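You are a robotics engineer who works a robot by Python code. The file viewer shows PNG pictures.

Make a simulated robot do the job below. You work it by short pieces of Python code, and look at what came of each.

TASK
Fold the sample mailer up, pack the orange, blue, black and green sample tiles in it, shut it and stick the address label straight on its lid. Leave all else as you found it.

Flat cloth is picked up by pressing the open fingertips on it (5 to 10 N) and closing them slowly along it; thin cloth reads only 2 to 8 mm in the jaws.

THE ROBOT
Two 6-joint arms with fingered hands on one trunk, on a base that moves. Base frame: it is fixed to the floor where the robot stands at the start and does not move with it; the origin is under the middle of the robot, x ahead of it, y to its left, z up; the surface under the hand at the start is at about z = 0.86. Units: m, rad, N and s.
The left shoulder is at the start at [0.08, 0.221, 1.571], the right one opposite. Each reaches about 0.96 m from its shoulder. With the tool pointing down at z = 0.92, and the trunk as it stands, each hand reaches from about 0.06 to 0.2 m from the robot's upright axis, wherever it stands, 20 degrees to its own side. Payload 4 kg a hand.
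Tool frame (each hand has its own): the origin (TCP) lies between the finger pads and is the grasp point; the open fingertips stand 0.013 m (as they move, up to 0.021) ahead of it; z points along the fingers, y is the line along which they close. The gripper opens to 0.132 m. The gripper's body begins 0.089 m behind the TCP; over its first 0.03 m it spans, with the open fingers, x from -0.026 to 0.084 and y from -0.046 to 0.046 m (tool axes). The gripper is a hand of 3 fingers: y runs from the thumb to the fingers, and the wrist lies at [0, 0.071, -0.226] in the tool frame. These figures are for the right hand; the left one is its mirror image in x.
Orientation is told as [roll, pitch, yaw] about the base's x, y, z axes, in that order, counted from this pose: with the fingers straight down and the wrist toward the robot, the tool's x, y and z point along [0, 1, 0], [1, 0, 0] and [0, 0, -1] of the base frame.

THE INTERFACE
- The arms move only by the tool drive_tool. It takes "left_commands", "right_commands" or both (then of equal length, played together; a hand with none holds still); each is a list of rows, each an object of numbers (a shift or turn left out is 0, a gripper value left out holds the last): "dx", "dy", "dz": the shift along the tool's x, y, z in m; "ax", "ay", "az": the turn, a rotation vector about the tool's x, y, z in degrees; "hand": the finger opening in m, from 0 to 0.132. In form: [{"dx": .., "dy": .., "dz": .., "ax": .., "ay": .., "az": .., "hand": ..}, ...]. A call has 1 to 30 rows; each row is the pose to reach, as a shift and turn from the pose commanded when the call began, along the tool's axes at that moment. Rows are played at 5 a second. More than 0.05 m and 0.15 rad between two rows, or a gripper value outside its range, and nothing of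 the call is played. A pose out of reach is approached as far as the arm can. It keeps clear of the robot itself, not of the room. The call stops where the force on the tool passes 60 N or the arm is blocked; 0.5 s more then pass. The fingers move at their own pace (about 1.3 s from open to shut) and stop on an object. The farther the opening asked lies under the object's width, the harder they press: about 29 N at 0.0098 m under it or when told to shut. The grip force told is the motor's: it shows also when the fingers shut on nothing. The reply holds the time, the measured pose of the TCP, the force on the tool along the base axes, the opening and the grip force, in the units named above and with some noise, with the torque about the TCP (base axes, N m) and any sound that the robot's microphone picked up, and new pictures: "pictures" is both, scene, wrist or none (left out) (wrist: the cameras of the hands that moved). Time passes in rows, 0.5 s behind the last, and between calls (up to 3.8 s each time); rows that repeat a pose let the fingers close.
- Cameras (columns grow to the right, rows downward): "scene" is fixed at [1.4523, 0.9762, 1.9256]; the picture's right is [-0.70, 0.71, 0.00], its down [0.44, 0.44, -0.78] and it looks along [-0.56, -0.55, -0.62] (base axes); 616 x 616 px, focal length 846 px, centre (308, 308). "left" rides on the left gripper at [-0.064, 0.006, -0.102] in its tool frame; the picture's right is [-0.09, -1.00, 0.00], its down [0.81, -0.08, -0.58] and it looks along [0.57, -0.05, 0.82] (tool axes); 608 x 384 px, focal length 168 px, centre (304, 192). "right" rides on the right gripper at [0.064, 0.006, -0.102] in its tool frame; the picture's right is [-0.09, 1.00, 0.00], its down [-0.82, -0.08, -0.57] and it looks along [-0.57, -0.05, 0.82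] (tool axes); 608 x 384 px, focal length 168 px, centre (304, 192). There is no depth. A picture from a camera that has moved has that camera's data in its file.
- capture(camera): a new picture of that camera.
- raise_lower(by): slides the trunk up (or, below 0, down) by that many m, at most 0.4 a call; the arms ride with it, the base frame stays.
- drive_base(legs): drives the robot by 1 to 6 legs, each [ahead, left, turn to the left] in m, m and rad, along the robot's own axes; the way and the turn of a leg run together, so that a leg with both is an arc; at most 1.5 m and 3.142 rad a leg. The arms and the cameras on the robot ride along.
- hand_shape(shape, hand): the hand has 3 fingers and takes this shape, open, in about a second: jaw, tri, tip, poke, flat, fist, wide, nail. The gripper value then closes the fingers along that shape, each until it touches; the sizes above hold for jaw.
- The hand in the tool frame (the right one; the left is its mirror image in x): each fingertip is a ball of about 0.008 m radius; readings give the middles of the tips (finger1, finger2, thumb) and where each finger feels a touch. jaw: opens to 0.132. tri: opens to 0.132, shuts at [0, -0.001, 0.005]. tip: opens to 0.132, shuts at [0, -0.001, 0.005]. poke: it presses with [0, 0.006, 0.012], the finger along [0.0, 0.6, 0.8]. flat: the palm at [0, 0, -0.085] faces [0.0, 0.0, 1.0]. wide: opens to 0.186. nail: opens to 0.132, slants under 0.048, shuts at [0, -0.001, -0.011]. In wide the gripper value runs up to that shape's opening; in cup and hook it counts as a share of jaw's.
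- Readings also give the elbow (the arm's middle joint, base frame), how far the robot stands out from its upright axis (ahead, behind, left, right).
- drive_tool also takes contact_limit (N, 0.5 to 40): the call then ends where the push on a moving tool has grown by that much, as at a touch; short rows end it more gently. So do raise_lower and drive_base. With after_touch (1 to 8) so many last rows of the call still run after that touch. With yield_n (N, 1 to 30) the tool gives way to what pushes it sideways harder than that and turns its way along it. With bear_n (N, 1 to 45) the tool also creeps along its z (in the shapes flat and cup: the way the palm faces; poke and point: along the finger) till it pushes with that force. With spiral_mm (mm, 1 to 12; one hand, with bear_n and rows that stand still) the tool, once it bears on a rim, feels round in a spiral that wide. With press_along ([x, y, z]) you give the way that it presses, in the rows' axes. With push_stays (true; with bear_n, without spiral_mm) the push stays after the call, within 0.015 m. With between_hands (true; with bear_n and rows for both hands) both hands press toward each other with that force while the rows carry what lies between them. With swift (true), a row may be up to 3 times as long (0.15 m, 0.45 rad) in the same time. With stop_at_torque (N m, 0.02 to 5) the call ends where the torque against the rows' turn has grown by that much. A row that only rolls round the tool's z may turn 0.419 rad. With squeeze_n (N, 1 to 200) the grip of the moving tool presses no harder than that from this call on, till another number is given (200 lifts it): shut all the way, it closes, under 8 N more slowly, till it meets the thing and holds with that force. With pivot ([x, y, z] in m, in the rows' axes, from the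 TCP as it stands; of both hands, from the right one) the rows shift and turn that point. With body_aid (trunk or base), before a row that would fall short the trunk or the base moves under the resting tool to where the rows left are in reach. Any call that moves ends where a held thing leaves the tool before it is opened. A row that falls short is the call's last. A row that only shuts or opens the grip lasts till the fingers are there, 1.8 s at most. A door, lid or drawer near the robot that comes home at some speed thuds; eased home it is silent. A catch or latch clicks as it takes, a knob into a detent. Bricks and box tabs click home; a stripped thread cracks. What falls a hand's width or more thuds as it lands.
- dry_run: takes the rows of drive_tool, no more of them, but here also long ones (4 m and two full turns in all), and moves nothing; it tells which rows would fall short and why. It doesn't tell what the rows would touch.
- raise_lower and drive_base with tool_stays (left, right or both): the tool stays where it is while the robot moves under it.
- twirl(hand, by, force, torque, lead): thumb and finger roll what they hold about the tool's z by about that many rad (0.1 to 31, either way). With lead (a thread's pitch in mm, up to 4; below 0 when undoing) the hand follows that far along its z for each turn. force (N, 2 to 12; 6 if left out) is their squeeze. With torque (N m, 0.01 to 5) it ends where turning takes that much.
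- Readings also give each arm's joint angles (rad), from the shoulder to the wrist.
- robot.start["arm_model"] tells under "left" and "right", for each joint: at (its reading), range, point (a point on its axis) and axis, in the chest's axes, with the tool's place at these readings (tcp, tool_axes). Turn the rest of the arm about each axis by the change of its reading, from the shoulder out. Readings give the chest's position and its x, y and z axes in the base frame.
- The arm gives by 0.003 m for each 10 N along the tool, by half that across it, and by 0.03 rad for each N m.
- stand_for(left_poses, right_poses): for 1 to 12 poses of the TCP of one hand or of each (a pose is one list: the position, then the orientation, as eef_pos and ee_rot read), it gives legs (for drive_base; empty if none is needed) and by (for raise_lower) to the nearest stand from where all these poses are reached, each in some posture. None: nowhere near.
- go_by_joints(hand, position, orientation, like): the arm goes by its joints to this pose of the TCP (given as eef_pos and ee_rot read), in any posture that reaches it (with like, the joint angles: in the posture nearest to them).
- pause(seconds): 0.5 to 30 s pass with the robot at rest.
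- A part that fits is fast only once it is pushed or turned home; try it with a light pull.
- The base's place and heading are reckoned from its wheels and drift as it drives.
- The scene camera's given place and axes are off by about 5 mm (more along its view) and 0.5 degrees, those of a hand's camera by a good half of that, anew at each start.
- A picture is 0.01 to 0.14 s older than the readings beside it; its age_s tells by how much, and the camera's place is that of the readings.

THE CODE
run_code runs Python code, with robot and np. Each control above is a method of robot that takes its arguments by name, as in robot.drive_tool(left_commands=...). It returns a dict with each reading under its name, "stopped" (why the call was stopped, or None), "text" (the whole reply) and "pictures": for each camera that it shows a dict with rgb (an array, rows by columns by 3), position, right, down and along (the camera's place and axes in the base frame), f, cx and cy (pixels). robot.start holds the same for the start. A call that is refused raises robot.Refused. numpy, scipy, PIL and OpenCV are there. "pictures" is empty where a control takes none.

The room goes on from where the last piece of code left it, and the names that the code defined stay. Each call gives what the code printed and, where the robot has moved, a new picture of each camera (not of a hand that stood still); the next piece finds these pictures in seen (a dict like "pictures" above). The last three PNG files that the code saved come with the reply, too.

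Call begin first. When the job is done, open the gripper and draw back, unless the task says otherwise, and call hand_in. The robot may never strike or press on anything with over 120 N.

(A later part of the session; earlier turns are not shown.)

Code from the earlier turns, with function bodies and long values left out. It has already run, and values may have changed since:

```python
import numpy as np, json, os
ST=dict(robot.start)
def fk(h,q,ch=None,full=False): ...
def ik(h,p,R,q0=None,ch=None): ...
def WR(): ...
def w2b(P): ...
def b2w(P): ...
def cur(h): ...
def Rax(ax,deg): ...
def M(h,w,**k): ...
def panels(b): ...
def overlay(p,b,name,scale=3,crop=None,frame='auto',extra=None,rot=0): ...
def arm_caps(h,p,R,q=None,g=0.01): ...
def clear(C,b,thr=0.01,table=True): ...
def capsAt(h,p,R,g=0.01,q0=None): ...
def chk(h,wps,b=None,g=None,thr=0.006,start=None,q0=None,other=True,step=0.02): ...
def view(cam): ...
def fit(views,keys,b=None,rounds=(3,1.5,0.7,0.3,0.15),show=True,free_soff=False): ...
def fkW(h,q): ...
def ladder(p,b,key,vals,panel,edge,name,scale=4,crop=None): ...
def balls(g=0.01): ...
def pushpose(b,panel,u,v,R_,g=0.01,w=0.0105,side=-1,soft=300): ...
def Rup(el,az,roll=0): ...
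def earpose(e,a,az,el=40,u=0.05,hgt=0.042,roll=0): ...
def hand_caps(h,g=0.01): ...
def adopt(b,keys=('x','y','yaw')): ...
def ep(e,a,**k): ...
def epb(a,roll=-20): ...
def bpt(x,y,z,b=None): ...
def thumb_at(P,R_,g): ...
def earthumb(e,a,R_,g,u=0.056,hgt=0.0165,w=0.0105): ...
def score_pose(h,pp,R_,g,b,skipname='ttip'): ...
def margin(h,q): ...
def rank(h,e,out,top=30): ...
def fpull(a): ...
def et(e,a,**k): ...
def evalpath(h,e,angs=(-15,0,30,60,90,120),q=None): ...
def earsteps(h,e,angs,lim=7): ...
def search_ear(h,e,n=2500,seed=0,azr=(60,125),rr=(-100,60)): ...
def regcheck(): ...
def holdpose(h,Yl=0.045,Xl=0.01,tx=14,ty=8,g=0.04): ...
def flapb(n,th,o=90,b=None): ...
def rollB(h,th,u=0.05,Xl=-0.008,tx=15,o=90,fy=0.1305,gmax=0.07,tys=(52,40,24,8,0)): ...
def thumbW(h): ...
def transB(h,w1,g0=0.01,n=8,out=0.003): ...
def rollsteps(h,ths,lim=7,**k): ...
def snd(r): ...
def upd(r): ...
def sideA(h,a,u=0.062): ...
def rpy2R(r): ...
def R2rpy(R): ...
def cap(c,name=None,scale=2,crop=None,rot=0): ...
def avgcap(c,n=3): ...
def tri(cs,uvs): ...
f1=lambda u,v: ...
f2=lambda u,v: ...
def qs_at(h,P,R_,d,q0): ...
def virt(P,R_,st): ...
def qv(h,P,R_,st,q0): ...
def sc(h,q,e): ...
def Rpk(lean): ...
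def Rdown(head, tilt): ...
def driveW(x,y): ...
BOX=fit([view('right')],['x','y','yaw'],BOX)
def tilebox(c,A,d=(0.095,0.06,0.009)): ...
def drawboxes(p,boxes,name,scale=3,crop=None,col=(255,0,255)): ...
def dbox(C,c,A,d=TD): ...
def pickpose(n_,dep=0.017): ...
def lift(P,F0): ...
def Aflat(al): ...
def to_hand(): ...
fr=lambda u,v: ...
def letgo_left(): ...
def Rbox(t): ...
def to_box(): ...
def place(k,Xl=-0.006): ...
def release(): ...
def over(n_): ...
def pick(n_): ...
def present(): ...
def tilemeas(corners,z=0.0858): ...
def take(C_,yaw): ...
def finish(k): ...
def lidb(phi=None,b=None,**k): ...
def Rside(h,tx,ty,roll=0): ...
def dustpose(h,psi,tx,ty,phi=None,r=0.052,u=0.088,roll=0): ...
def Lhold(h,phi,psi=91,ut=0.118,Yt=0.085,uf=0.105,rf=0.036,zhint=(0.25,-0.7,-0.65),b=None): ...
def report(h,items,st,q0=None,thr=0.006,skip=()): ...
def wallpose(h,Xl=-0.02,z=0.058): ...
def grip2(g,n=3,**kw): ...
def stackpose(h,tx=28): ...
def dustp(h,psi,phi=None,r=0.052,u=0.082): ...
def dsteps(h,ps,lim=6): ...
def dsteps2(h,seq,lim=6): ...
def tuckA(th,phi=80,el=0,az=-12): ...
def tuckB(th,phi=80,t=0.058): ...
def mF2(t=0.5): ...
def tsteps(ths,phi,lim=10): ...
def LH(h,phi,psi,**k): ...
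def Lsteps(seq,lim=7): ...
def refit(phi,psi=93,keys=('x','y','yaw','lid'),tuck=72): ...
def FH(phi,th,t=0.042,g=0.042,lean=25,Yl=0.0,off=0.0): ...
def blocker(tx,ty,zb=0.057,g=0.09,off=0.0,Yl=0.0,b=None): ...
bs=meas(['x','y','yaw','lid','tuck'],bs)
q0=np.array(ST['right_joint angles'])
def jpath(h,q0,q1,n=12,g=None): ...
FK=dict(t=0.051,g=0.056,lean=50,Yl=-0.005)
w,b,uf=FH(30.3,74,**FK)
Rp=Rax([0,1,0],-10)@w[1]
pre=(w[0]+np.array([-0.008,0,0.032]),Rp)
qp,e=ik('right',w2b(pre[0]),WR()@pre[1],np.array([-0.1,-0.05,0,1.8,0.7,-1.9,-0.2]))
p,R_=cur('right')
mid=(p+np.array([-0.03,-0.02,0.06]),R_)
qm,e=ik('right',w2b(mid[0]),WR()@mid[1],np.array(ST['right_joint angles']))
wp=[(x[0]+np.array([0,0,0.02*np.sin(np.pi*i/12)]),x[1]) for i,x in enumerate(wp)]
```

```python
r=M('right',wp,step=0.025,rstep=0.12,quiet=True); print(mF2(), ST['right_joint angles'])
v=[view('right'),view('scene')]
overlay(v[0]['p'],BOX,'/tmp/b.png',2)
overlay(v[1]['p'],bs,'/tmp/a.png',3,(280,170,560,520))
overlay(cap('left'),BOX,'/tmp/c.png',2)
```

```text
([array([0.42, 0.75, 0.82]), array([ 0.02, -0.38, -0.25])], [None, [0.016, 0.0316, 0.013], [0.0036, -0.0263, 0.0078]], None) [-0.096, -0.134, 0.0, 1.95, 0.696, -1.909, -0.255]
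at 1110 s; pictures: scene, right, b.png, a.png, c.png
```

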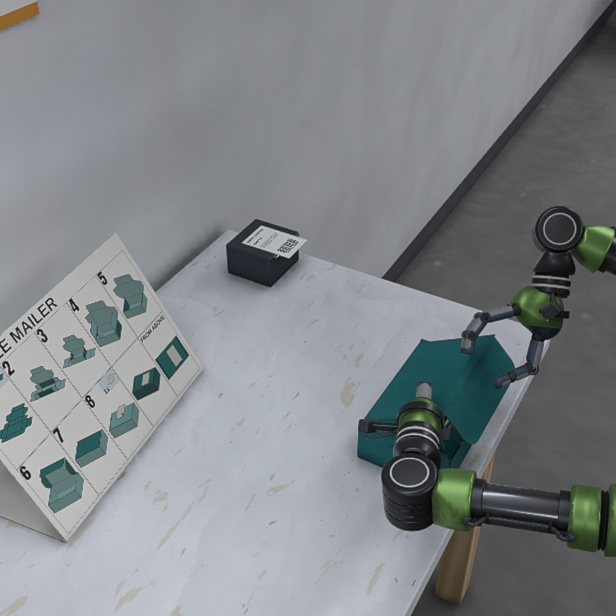

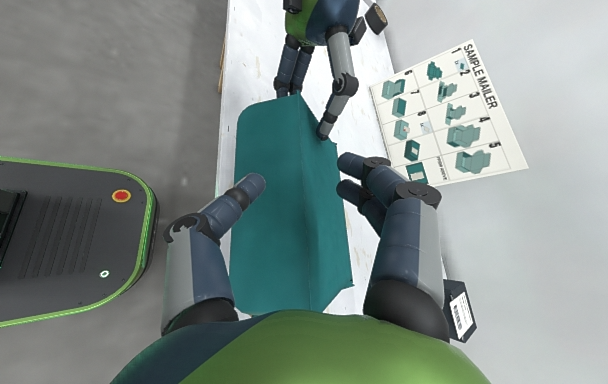

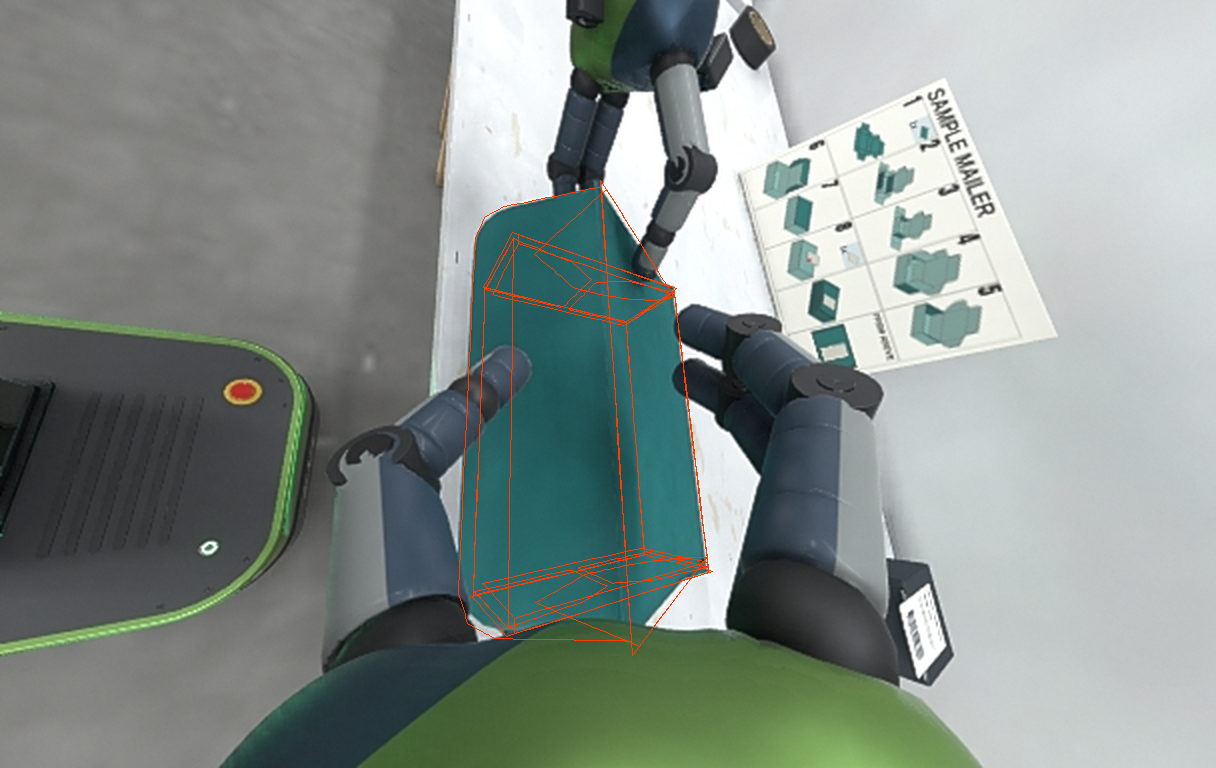

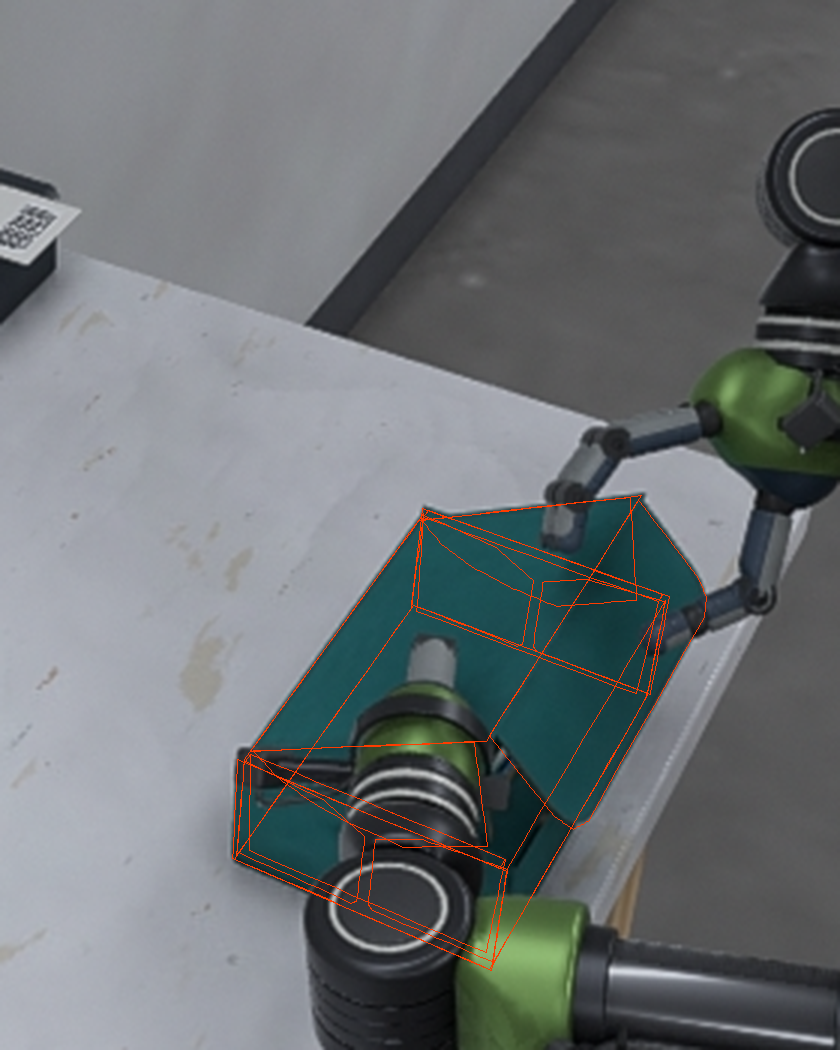

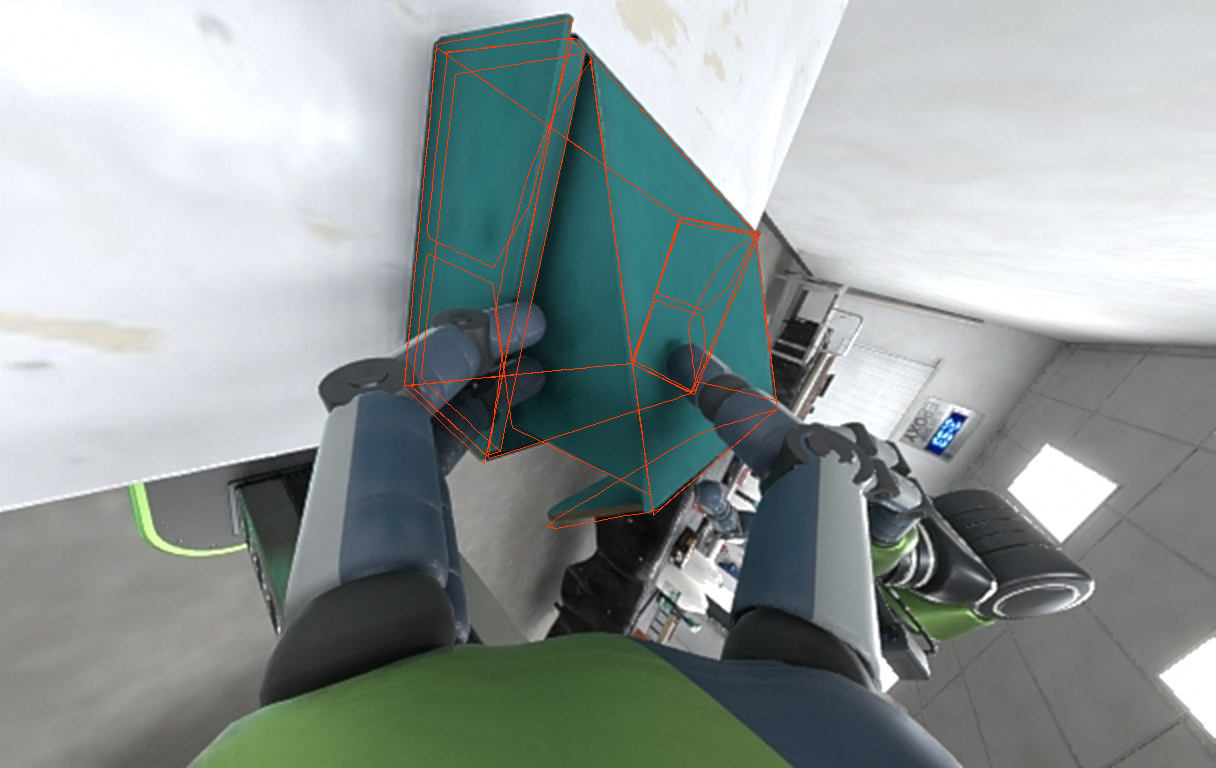

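```python
for off in (0.005,0.002,0.0):
    w,b,uf=FH(30.3,75,off=off,**FK)
    w=(w[0],Rax([0,1,0],-2)@w[1],w[2])
    r=M('right',[w],step=0.005,rstep=0.04,quiet=True); F=mF2(); print(off,F,ST['right_joint angles'],ST['right_finger_gap'])
    if F[2] and F[2][1] is not None: break
```

```text
0.005 ([array([0.9 , 0.51, 1.02]), array([0.11, 0.01, 0.11])], [None, [0.0162, 0.0308, 0.0141], [0.0038, -0.0257, 0.0075]], None) [-0.094, -0.113, 0.0, 1.855, 0.698, -1.895, -0.271] 0.0554
0.002 ([array([0.32, 0.83, 0.74]), array([0.25, 0.04, 0.25])], [None, [0.0153, 0.0306, 0.0131], [0.0051, -0.0258, 0.0083]], None) [-0.091, -0.084, 0.0, 1.819, 0.712, -1.929, -0.244] 0.0554
0.0 ([array([0.76, 0.89, 0.57]), array([ 0.24, -0.06,  0.29])], [None, [0.0162, 0.0309, 0.0143], [0.0043, -0.0261, 0.0077]], None) [-0.087, -0.065, 0.0, 1.794, 0.721, -1.951, -0.227] 0.0557
at 1115 s; pictures: scene, right
```

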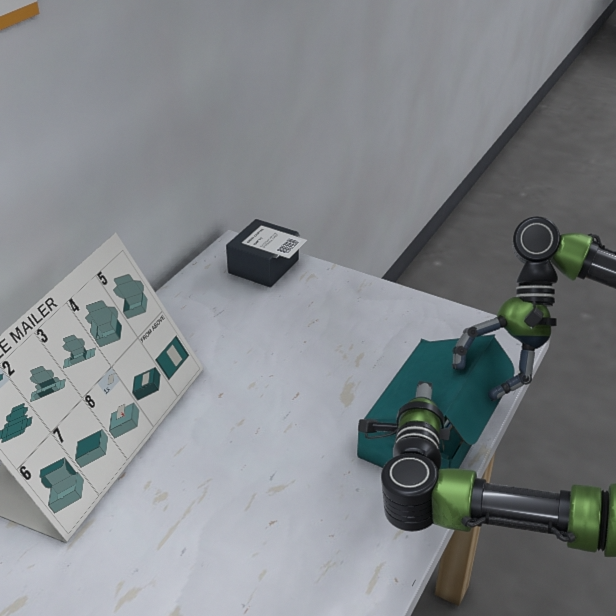

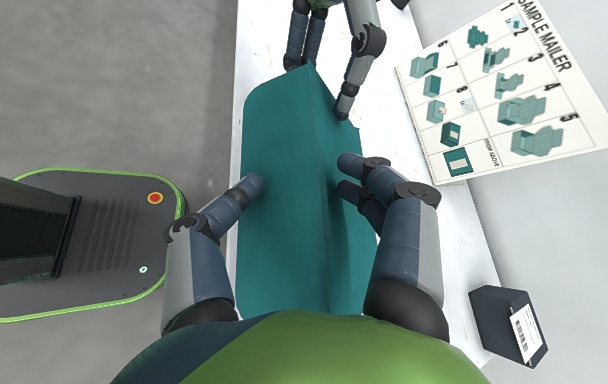

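```python
w,b,uf=FH(30.3,75,**FK)
r=M('right',[w],step=0.005,rstep=0.04,quiet=True); print(mF2(),ST['right_joint angles'])
p,R_=cur('left')
for d in (0.004,0.010,0.02):
    r=M('left',[(p-R_[:,2]*d,R_)],step=0.003,quiet=True); print(d,mF2())
r=M('left',[(p-R_[:,2]*0.06,R_)],step=0.015,quiet=True); print(mF2())
v=[view('left'),view('right'),view('scene')]
b2=fit(v[:2],['x','y','yaw','lid','tuck'],BOX); bs=fit(v[2:],['x','y','yaw','lid','tuck'],bs)
overlay(v[0]['p'],b2,'/tmp/c.png',2)
overlay(v[1]['p'],b2,'/tmp/b.png',2)
overlay(v[2]['p'],bs,'/tmp/a.png',3,(280,170,560,520))
```

```text
([array([0.82, 0.64, 0.74]), array([ 0.04,  0.07, -0.02])], [None, [0.016, 0.03, 0.0138], [0.0039, -0.0259, 0.0077]], None) [-0.086, -0.052, 0.0, 1.78, 0.735, -1.976, -0.204]
0.004 ([array([0.27, 0.57, 0.05]), array([-0.33,  0.19,  0.46])], [None, [0.0152, 0.031, 0.013], [0.0048, -0.026, 0.0086]], [None, None, [-0.0054, -0.0408, 0.0143]])
0.01 ([array([ 0.25, -0.54,  0.06]), array([-0.25,  0.14,  0.43])], None, [None, None, [-0.0051, -0.0404, 0.0139]])
0.02 ([array([0.17, 0.09, 0.19]), array([-0.66,  0.39,  0.43])], None, [None, None, [-0.0055, -0.0398, 0.0142]])
([array([-0.19, -0.1 ,  0.25]), array([-0.58,  0.33,  0.43])], None, [None, None, [-0.0045, -0.0403, 0.0143]])
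cost 771 -> 296 {'x': -0.1075, 'y': 0.0556, 'yaw': 0.4, 'lid': 59.4, 'tuck': 77.0}
cost 56 -> 34 {'x': -0.1027, 'y': 0.0514, 'yaw': 0.1, 'lid': 57.7, 'tuck': 74.1}
at 1122 s; pictures: scene, left, c.png, b.png, a.png
```

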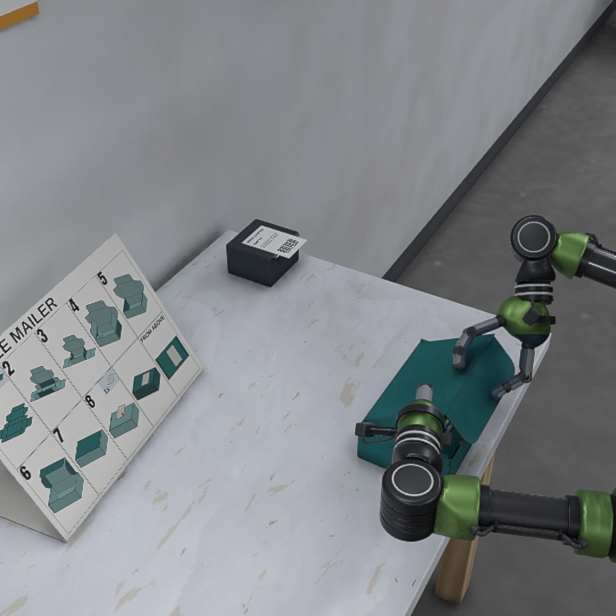

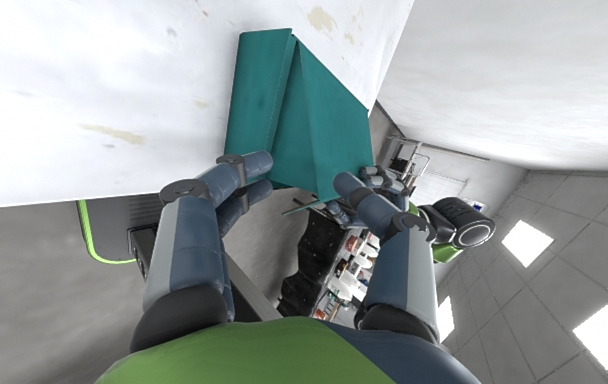

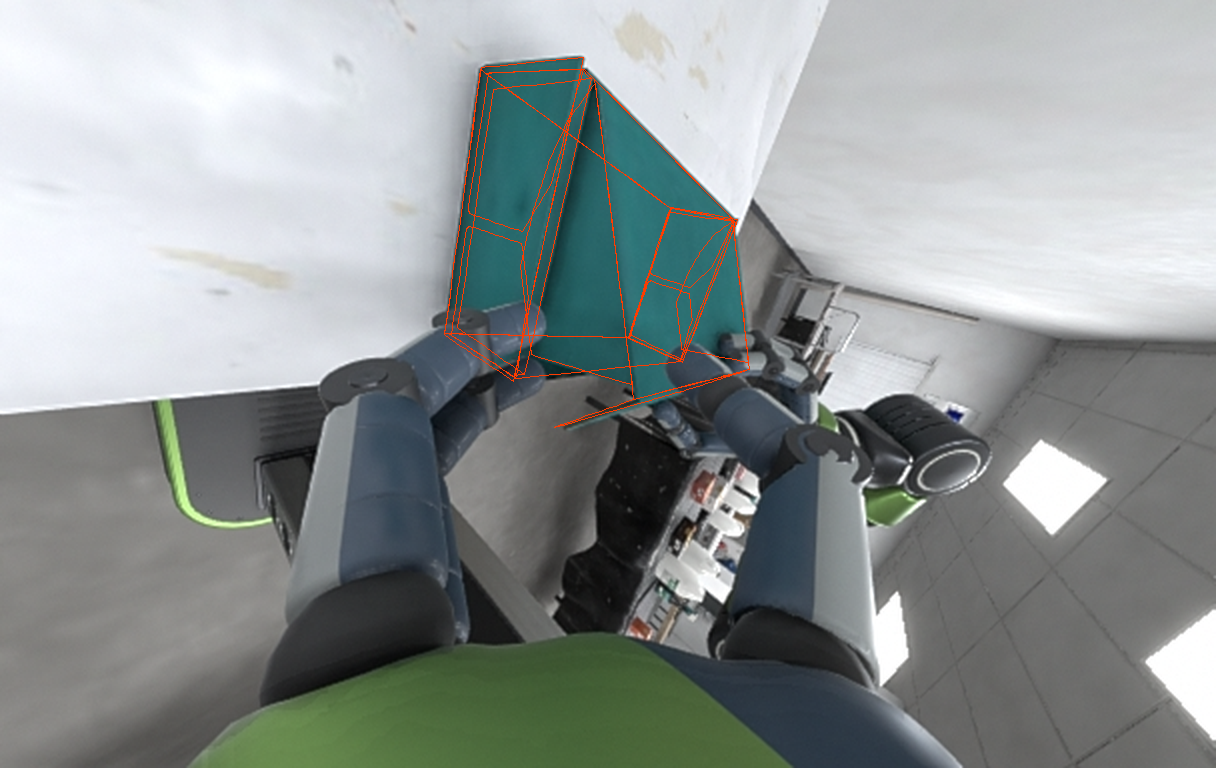

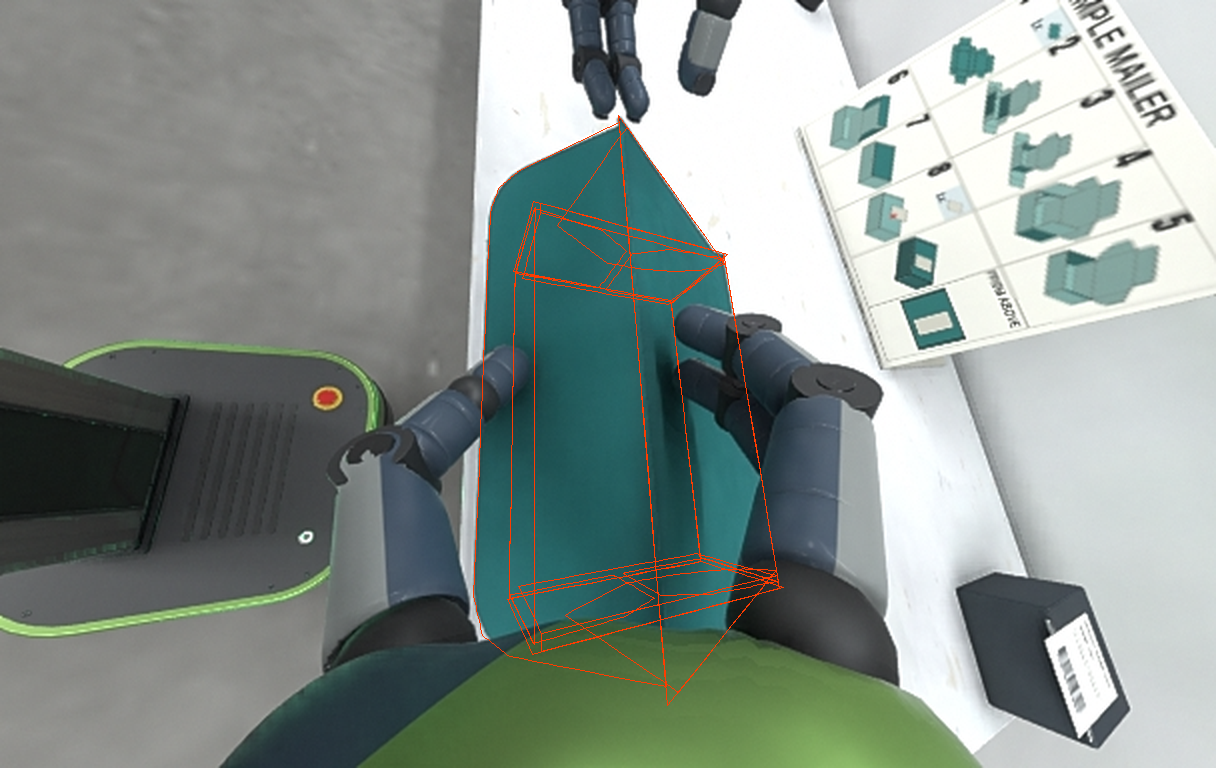

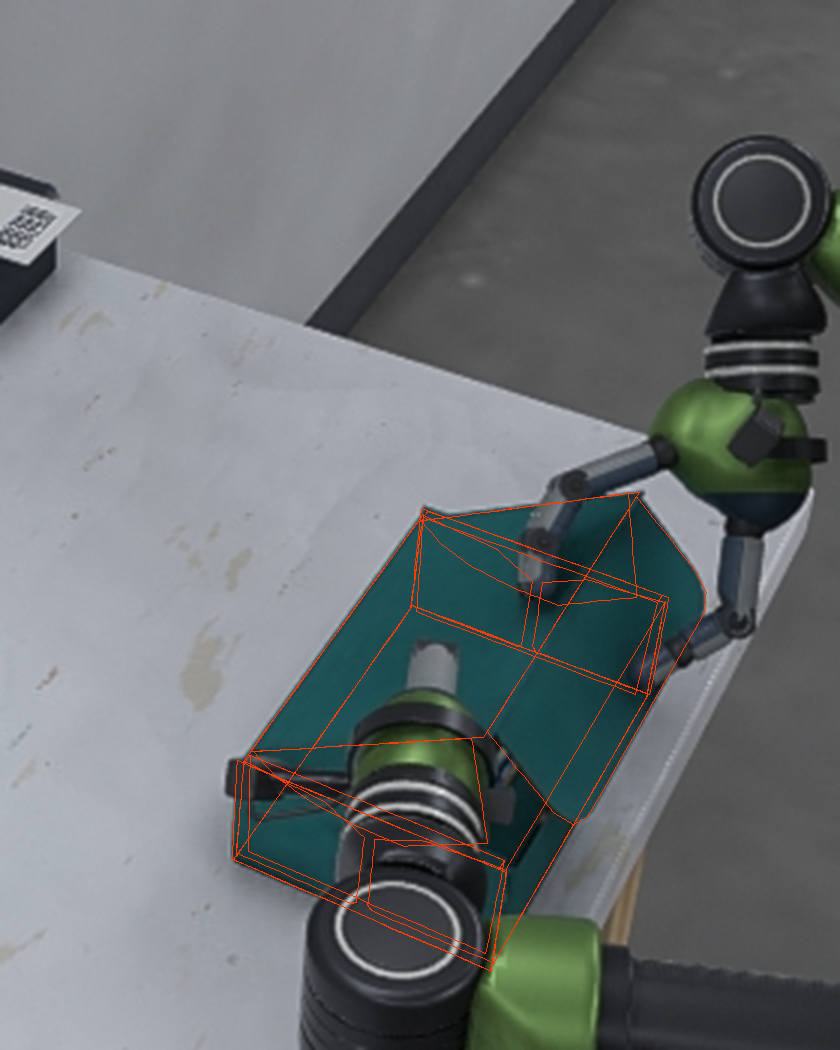

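```python
BOX.update(yaw=0.4,y=0.0553,lid=58.2,tuck=75)
wb,inf=blocker(-12,0,zb=0.057,g=0.09,off=0.008)
p,R_=cur('left')
wp=[(p+np.array([0.06,0.0,0.03]),R_,0.09),(wb[0]+np.array([0.02,0.05,0.08]),wb[1]),(wb[0]+np.array([0.008,0,0.04]),wb[1]),wb]
ok,q=chk('left',wp,thr=0.015)
if ok:
    r=M('left',wp[:3],step=0.025,quiet=True); r=M('left',wp[3:],step=0.01,quiet=True); print(mF2())
    overlay(cap('left'),BOX,'/tmp/c.png',2)
```

```text
left ikerr 0.0032 jump 0.2 qend [-0.26  0.91  0.    0.21  0.78 -1.29  1.49] hits {'back': ('ftip', 0.009, '22/22'), 'lid': ('tmid', 0.011, '22/22')} other ('boxy', 'fmid', 0.098)
at 1122 s; pictures: none, as the robot has not moved
```

```python
for tx,zb in ((-8,0.06),(-5,0.06),(-5,0.064),(-2,0.064)):
    wb,inf=blocker(tx,0,zb=zb,g=0.09,off=0.0)
    C,q,e=capsAt('left',wb[0]+[0.006,0,0],wb[1],0.09); C0=arm_caps('left',wb[0],wb[1],None,0.09)
    print(tx,zb,round(e,4),q.round(2),clear(C0,BOX,0.008))
print(ST['chest position'])
```

```text
-8 0.06 0.0 [-0.27  0.72  0.    0.6   0.74 -1.39  1.6 ] {'back': ('ttip', 0.001), 'lid': ('tmid', 0.003)}
-5 0.06 0.0 [-0.28  0.65  0.    0.73  0.73 -1.39  1.61] {'back': ('ttip', 0.001), 'lid': ('tmid', 0.001)}
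-5 0.064 0.0 [-0.28  0.64  0.    0.75  0.72 -1.41  1.63] {'back': ('ttip', 0.001), 'lid': ('ttip', 0.002)}
-2 0.064 0.0 [-0.28  0.59  0.    0.85  0.71 -1.4   1.63] {'back': ('ttip', 0.001), 'lid': ('ttip', 0.002)}
[0.4564, 0.918, 1.5271]
at 1122 s; pictures: none, as the robot has not moved
```

```python
wb,inf=blocker(-8,0,zb=0.06,g=0.09,off=0.008)
p,R_=cur('left')
wp=[(p+np.array([0.06,0.0,0.03]),R_,0.09),(wb[0]+np.array([0.02,0.05,0.08]),wb[1]),(wb[0]+np.array([0.006,0,0.04]),wb[1]),wb]
ok,q=chk('left',wp,thr=0.015)
if ok:
    r=M('left',wp[:3],step=0.025,quiet=True); r=M('left',wp[3:],step=0.01,quiet=True); print(mF2())
    for off in (0.004,0.002,0.001,0,-0.001,-0.002,-0.003):
        r=M('left',[blocker(-8,0,zb=0.06,g=0.09,off=off)[0][:2]],step=0.004,quiet=True); F=mF2(); print(off,F)
        if F[1]: break
    overlay(cap('left'),BOX,'/tmp/c.png',2)
```

```text
left ikerr 0.0 jump 0.14 qend [-0.27  0.73  0.    0.57  0.74 -1.38  1.59] hits {'back': ('ttip', 0.009, '21/21'), 'lid': ('tmid', 0.01, '21/21')} other ('boxy', 'fmid', 0.089)
([array([-0.  ,  0.15,  0.25]), array([ 0.14, -0.2 ,  0.41])], None, [None, [-0.0145, 0.0298, 0.0091], None])
0.004 ([array([ 0.19, -0.15, -0.29]), array([-0.07, -0.64,  0.86])], None, [None, [-0.0149, 0.0301, 0.0078], [-0.0058, -0.0402, 0.0135]])
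0.002 ([array([-0.06, -0.21, -0.23]), array([-0.02,  0.18,  0.84])], None, [None, [-0.0148, 0.0295, 0.0086], None])
0.001 ([array([ 1.46, -0.14,  0.09]), array([-0.36, -0.13,  0.95])], [None, None, [0.0077, -0.0553, 0.0065]], [None, [-0.0145, 0.0303, 0.0083], [-0.0057, -0.0399, 0.0134]])
at 1132 s; pictures: scene, left, c.png
```

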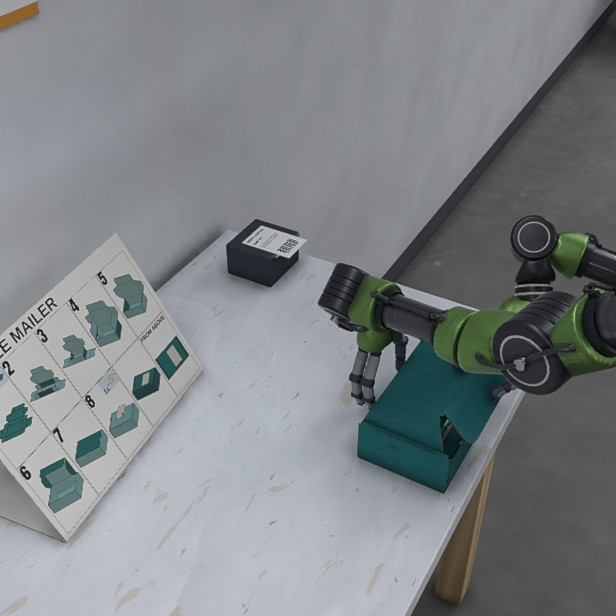

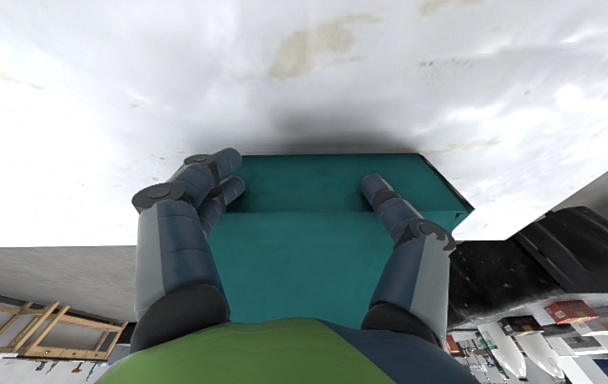

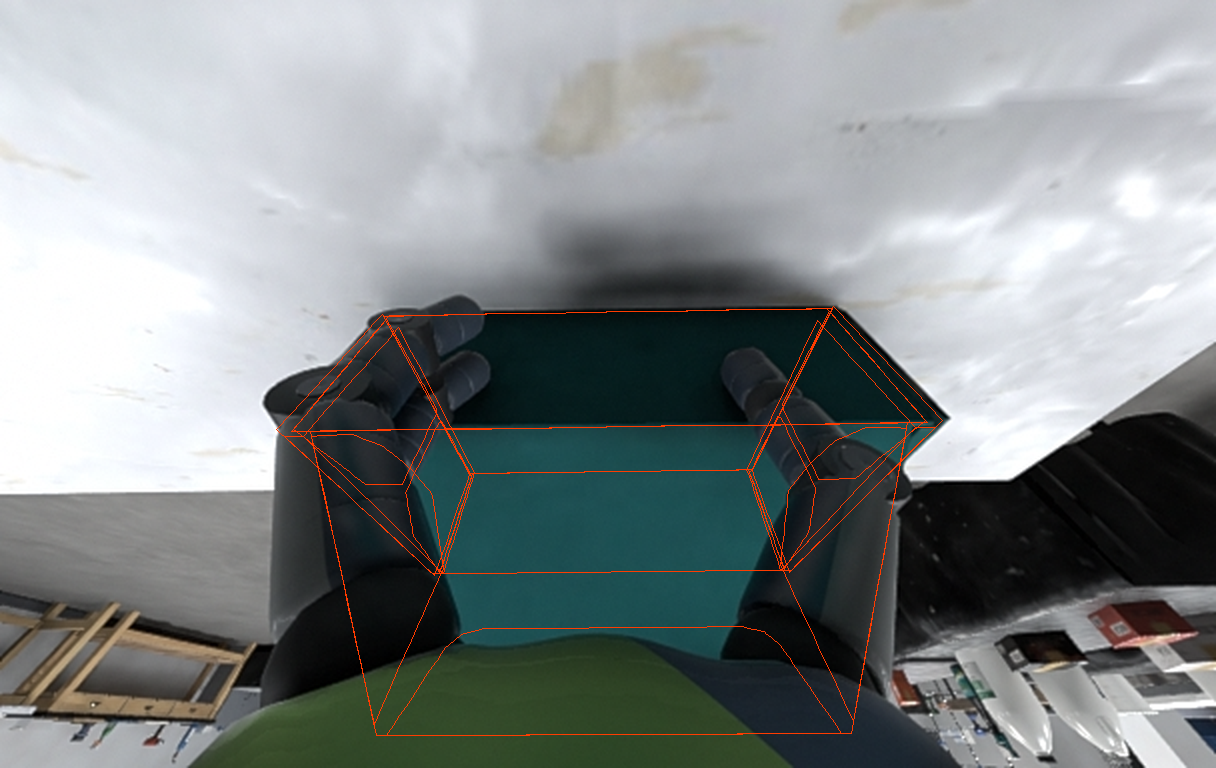

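```python
def Fsteps(seq,lim=12):
    for phi,th in seq:
        w,b,uf=FH(phi,th,**FK)
        r=M('right',[w[:2]],step=0.003,rstep=0.04,quiet=True); F=mF2()
        print(phi,th,F[0],[t is not None for t in F[1] or []],[t is not None for t in F[2] or []],ST['right_finger_gap'],round(ST['right_joint angles'][5],2))
        if max(np.linalg.norm(F[0][0]),np.linalg.norm(F[0][1]))>lim or r['stopped']: print('halt'); break
    return phi,th
ph,th=Fsteps([(30.5,80),(31,85),(31,90),(31.3,95),(31.5,100)])
v=[view('left'),view('right'),view('scene')]
b2=fit(v[:2],['x','lid','tuck'],lidb(ph,tuck=th)); bs=fit(v[2:],['x','y','yaw','lid','tuck'],lidb(ph,bs,tuck=th))
overlay(v[1]['p'],b2,'/tmp/b.png',2)
overlay(v[2]['p'],bs,'/tmp/a.png',4,(340,300,560,520))
```

```text
30.5 80 [array([ 0.93, -0.38, -0.09]), array([-0.97, -0.42,  0.6 ])] [False, False, True] [False, False, True] 0.056 -1.94
31 85 [array([ 1.23,  0.05, -0.19]), array([-1.23,  0.16,  1.22])] [False, False, True] [False, False, True] 0.0561 -1.91
31 90 [array([ 0.8 , -0.37,  0.18]), array([-0.86, -0.26,  0.93])] [False, False, True] [False, False, True] 0.0559 -1.89
31.3 95 [array([ 1.38, -0.19, -0.21]), array([-1.46,  0.03,  1.79])] [False, False, True] [False, False, True] 0.0562 -1.87
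31.5 100 [array([ 1.46,  0.2 , -0.02]), array([-2.55,  0.02,  1.46])] [False, False, True] [False, False, True] 0.055 -1.87
cost 1391 -> 939 {'x': -0.1075, 'lid': 59.8, 'tuck': 97.3}
cost 97 -> 92 {'x': -0.1027, 'y': 0.0508, 'yaw': 0.3, 'lid': 57.4, 'tuck': 100}
at 1140 s; pictures: scene, right, b.png, a.png
```

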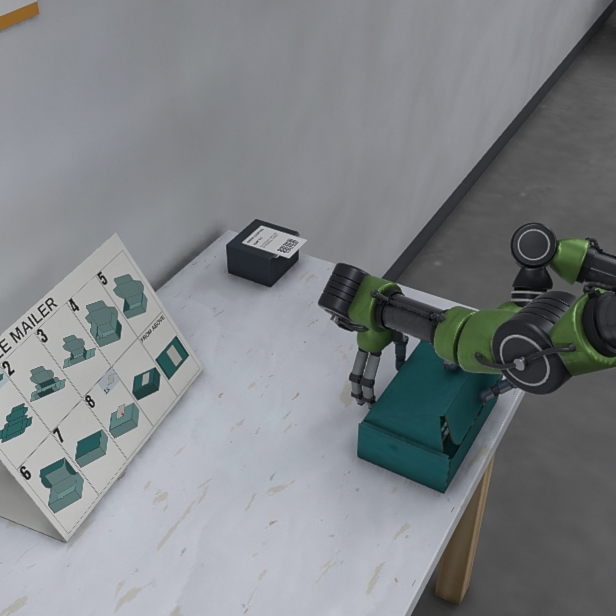

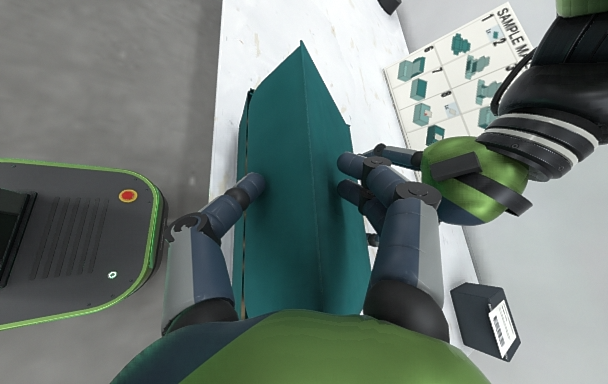

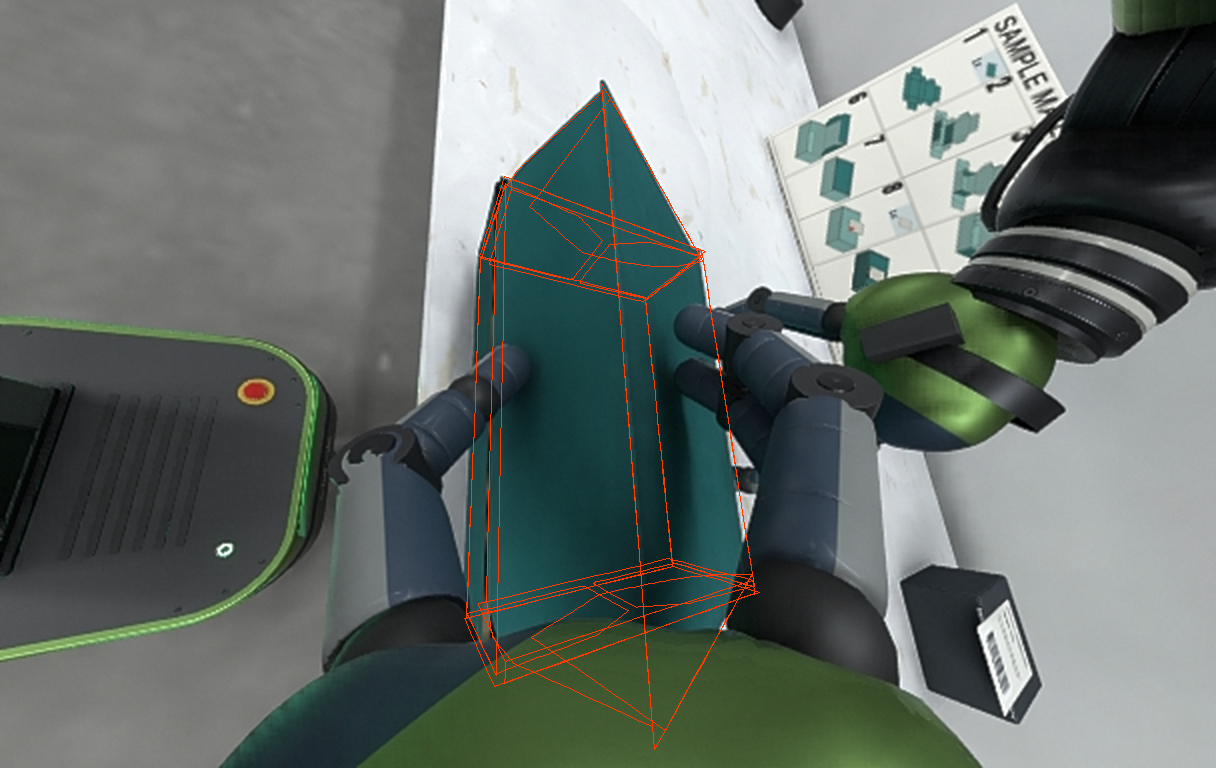

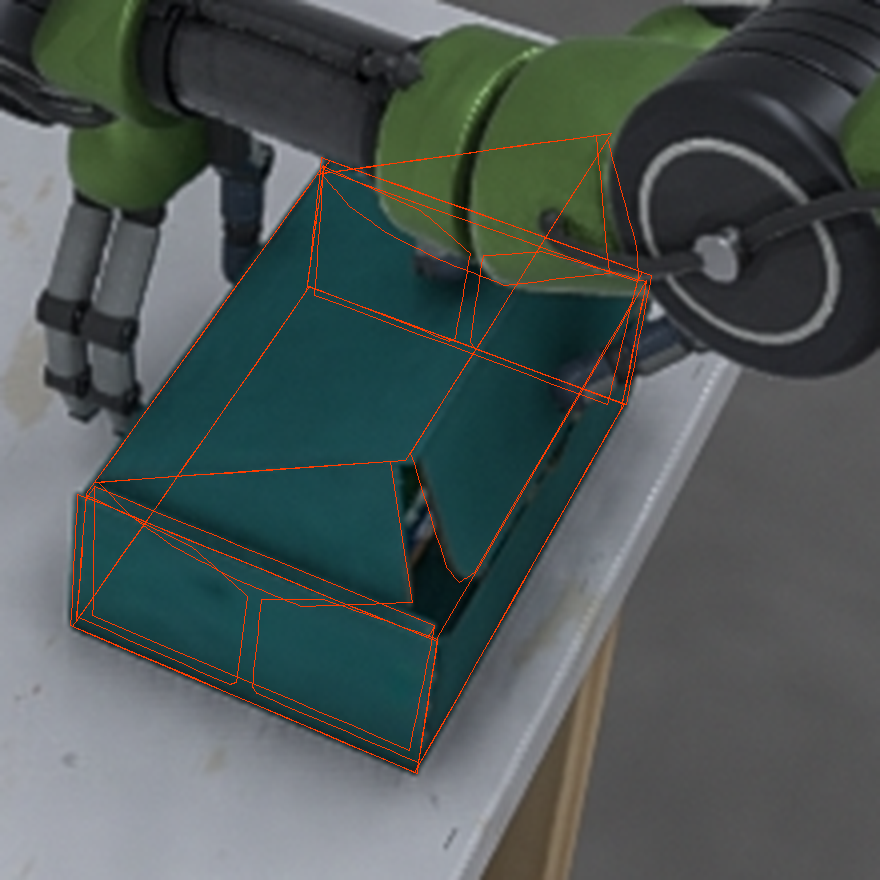

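```python
ph,th=Fsteps([(31.5,104),(31,107)])
p=avgcap('right',3); overlay(p,None,'/tmp/b.png',4,(190,20,400,330))
p=avgcap('scene',3); overlay(p,None,'/tmp/a.png',7,(410,360,540,500)); overlay(p,lidb(ph,bs,tuck=th),'/tmp/c.png',7,(410,360,540,500))
```

```text
31.5 104 [array([ 0.95, -0.08, -0.37]), array([-2.39,  0.6 ,  1.82])] [False, False, True] [False, False, True] 0.056 -1.86
31 107 [array([ 1.17, -0.01,  0.  ]), array([-2.29, -0.19,  1.38])] [False, False, True] [False, False, True] 0.0557 -1.86
at 1143 s; pictures: scene, right, b.png, a.png, c.png
```

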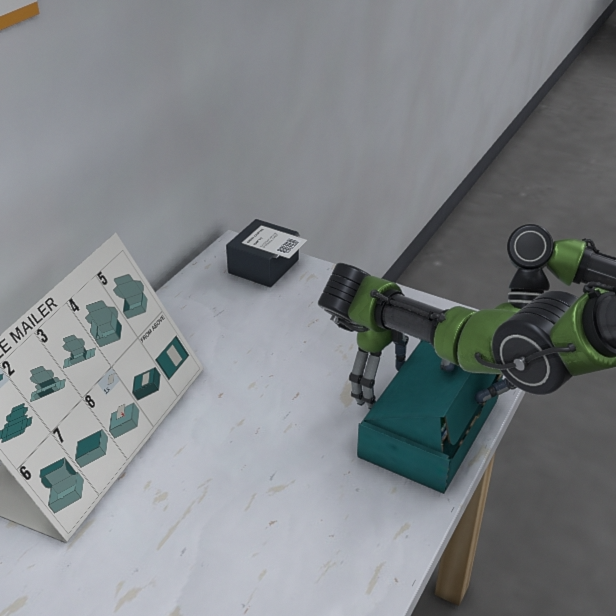

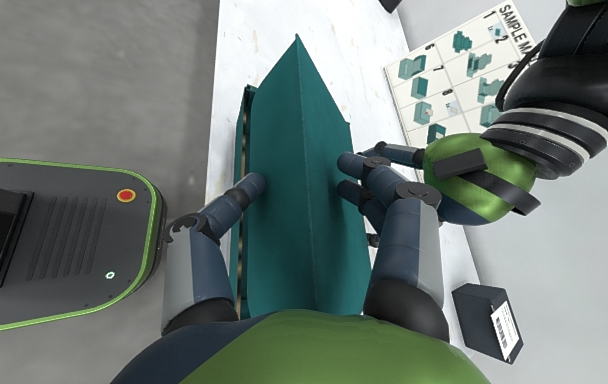

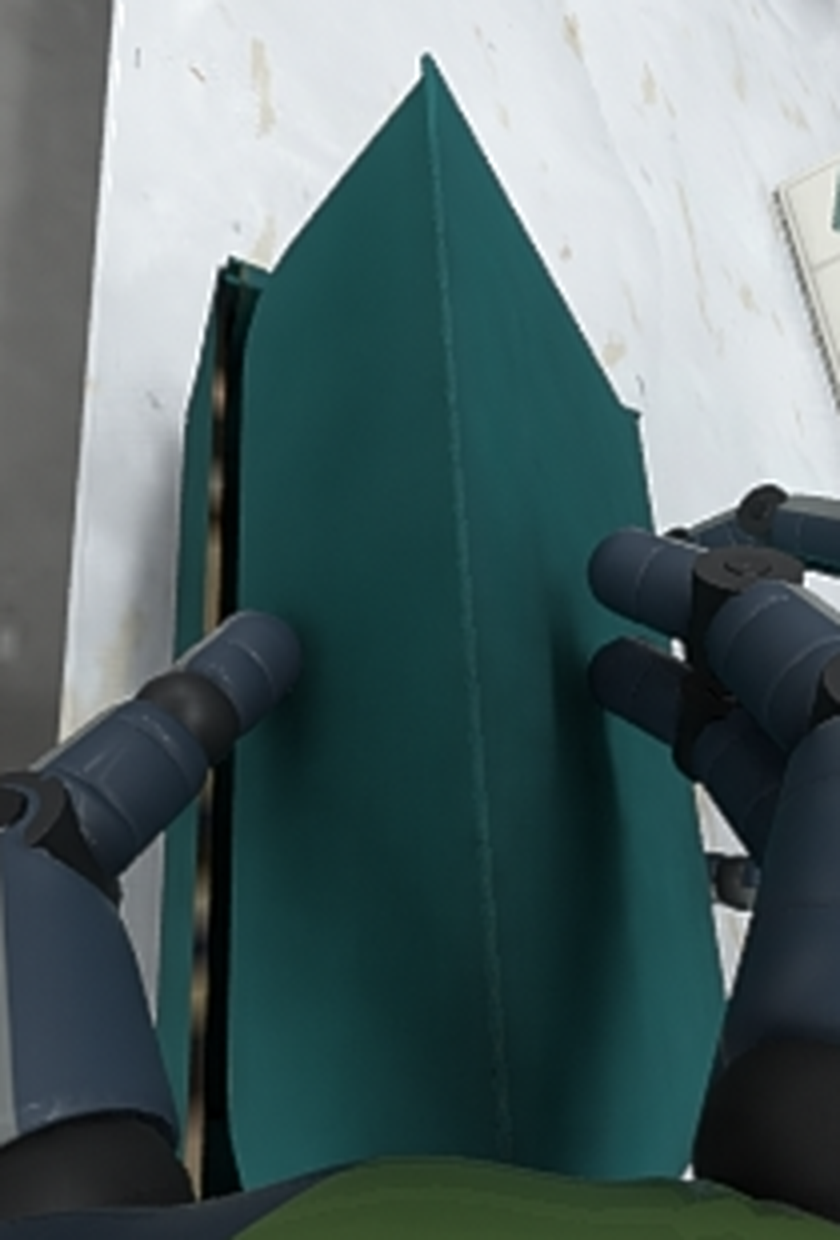

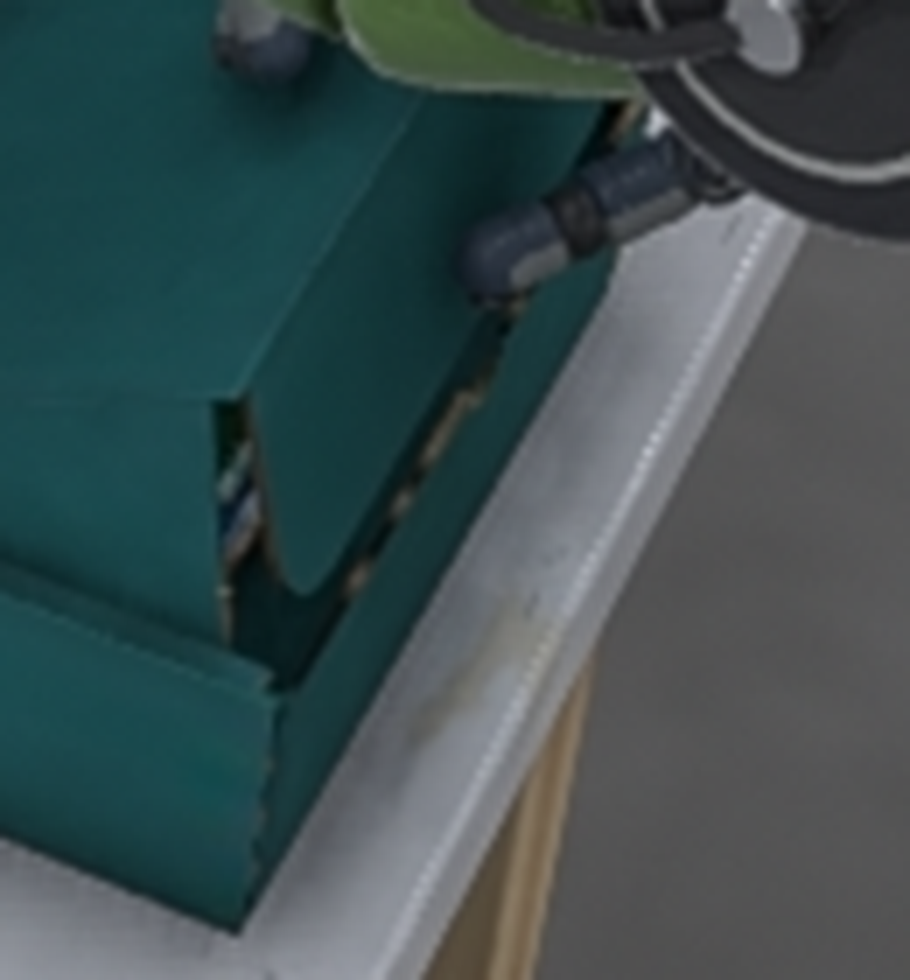

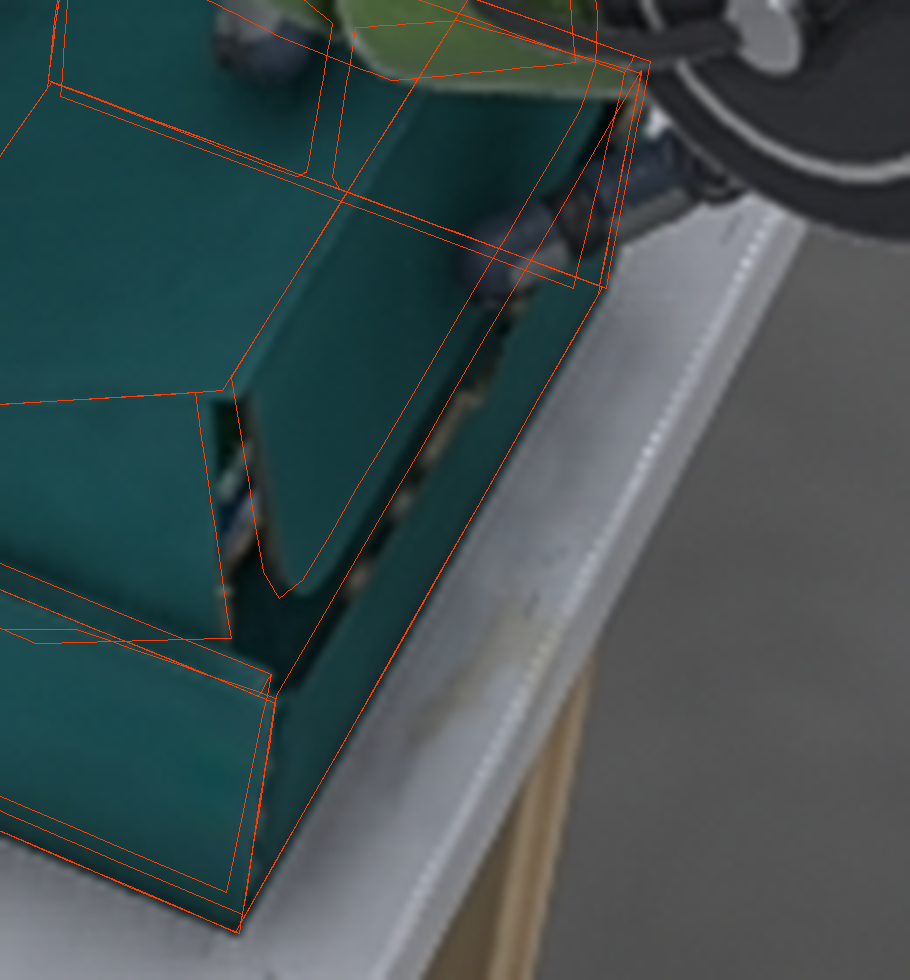

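```python
ph,th=Fsteps([(29,107),(27,107),(25,106),(23.5,104.5)],lim=8)
p=avgcap('right',3); overlay(p,None,'/tmp/b.png',4,(190,20,400,330))
p=avgcap('scene',3); overlay(p,None,'/tmp/a.png',7,(410,360,540,500))
```

```text
29 107 [array([ 0.76, -0.23,  0.15]), array([-2.41, -0.5 ,  1.57])] [False, False, True] [False, False, True] 0.0558 -1.82
27 107 [array([ 1.06, -0.18,  0.26]), array([-1.91,  0.14,  1.15])] [False, False, True] [False, False, True] 0.0562 -1.77
25 106 [array([0.97, 0.64, 0.27]), array([-1.34,  0.11,  1.73])] [False, False, True] [False, True, True] 0.057 -1.73
23.5 104.5 [array([1.32, 0.2 , 0.24]), array([-0.63, -0.17,  1.7 ])] [False, False, True] [False, True, True] 0.0556 -1.7
at 1149 s; pictures: scene, right, b.png, a.png
```

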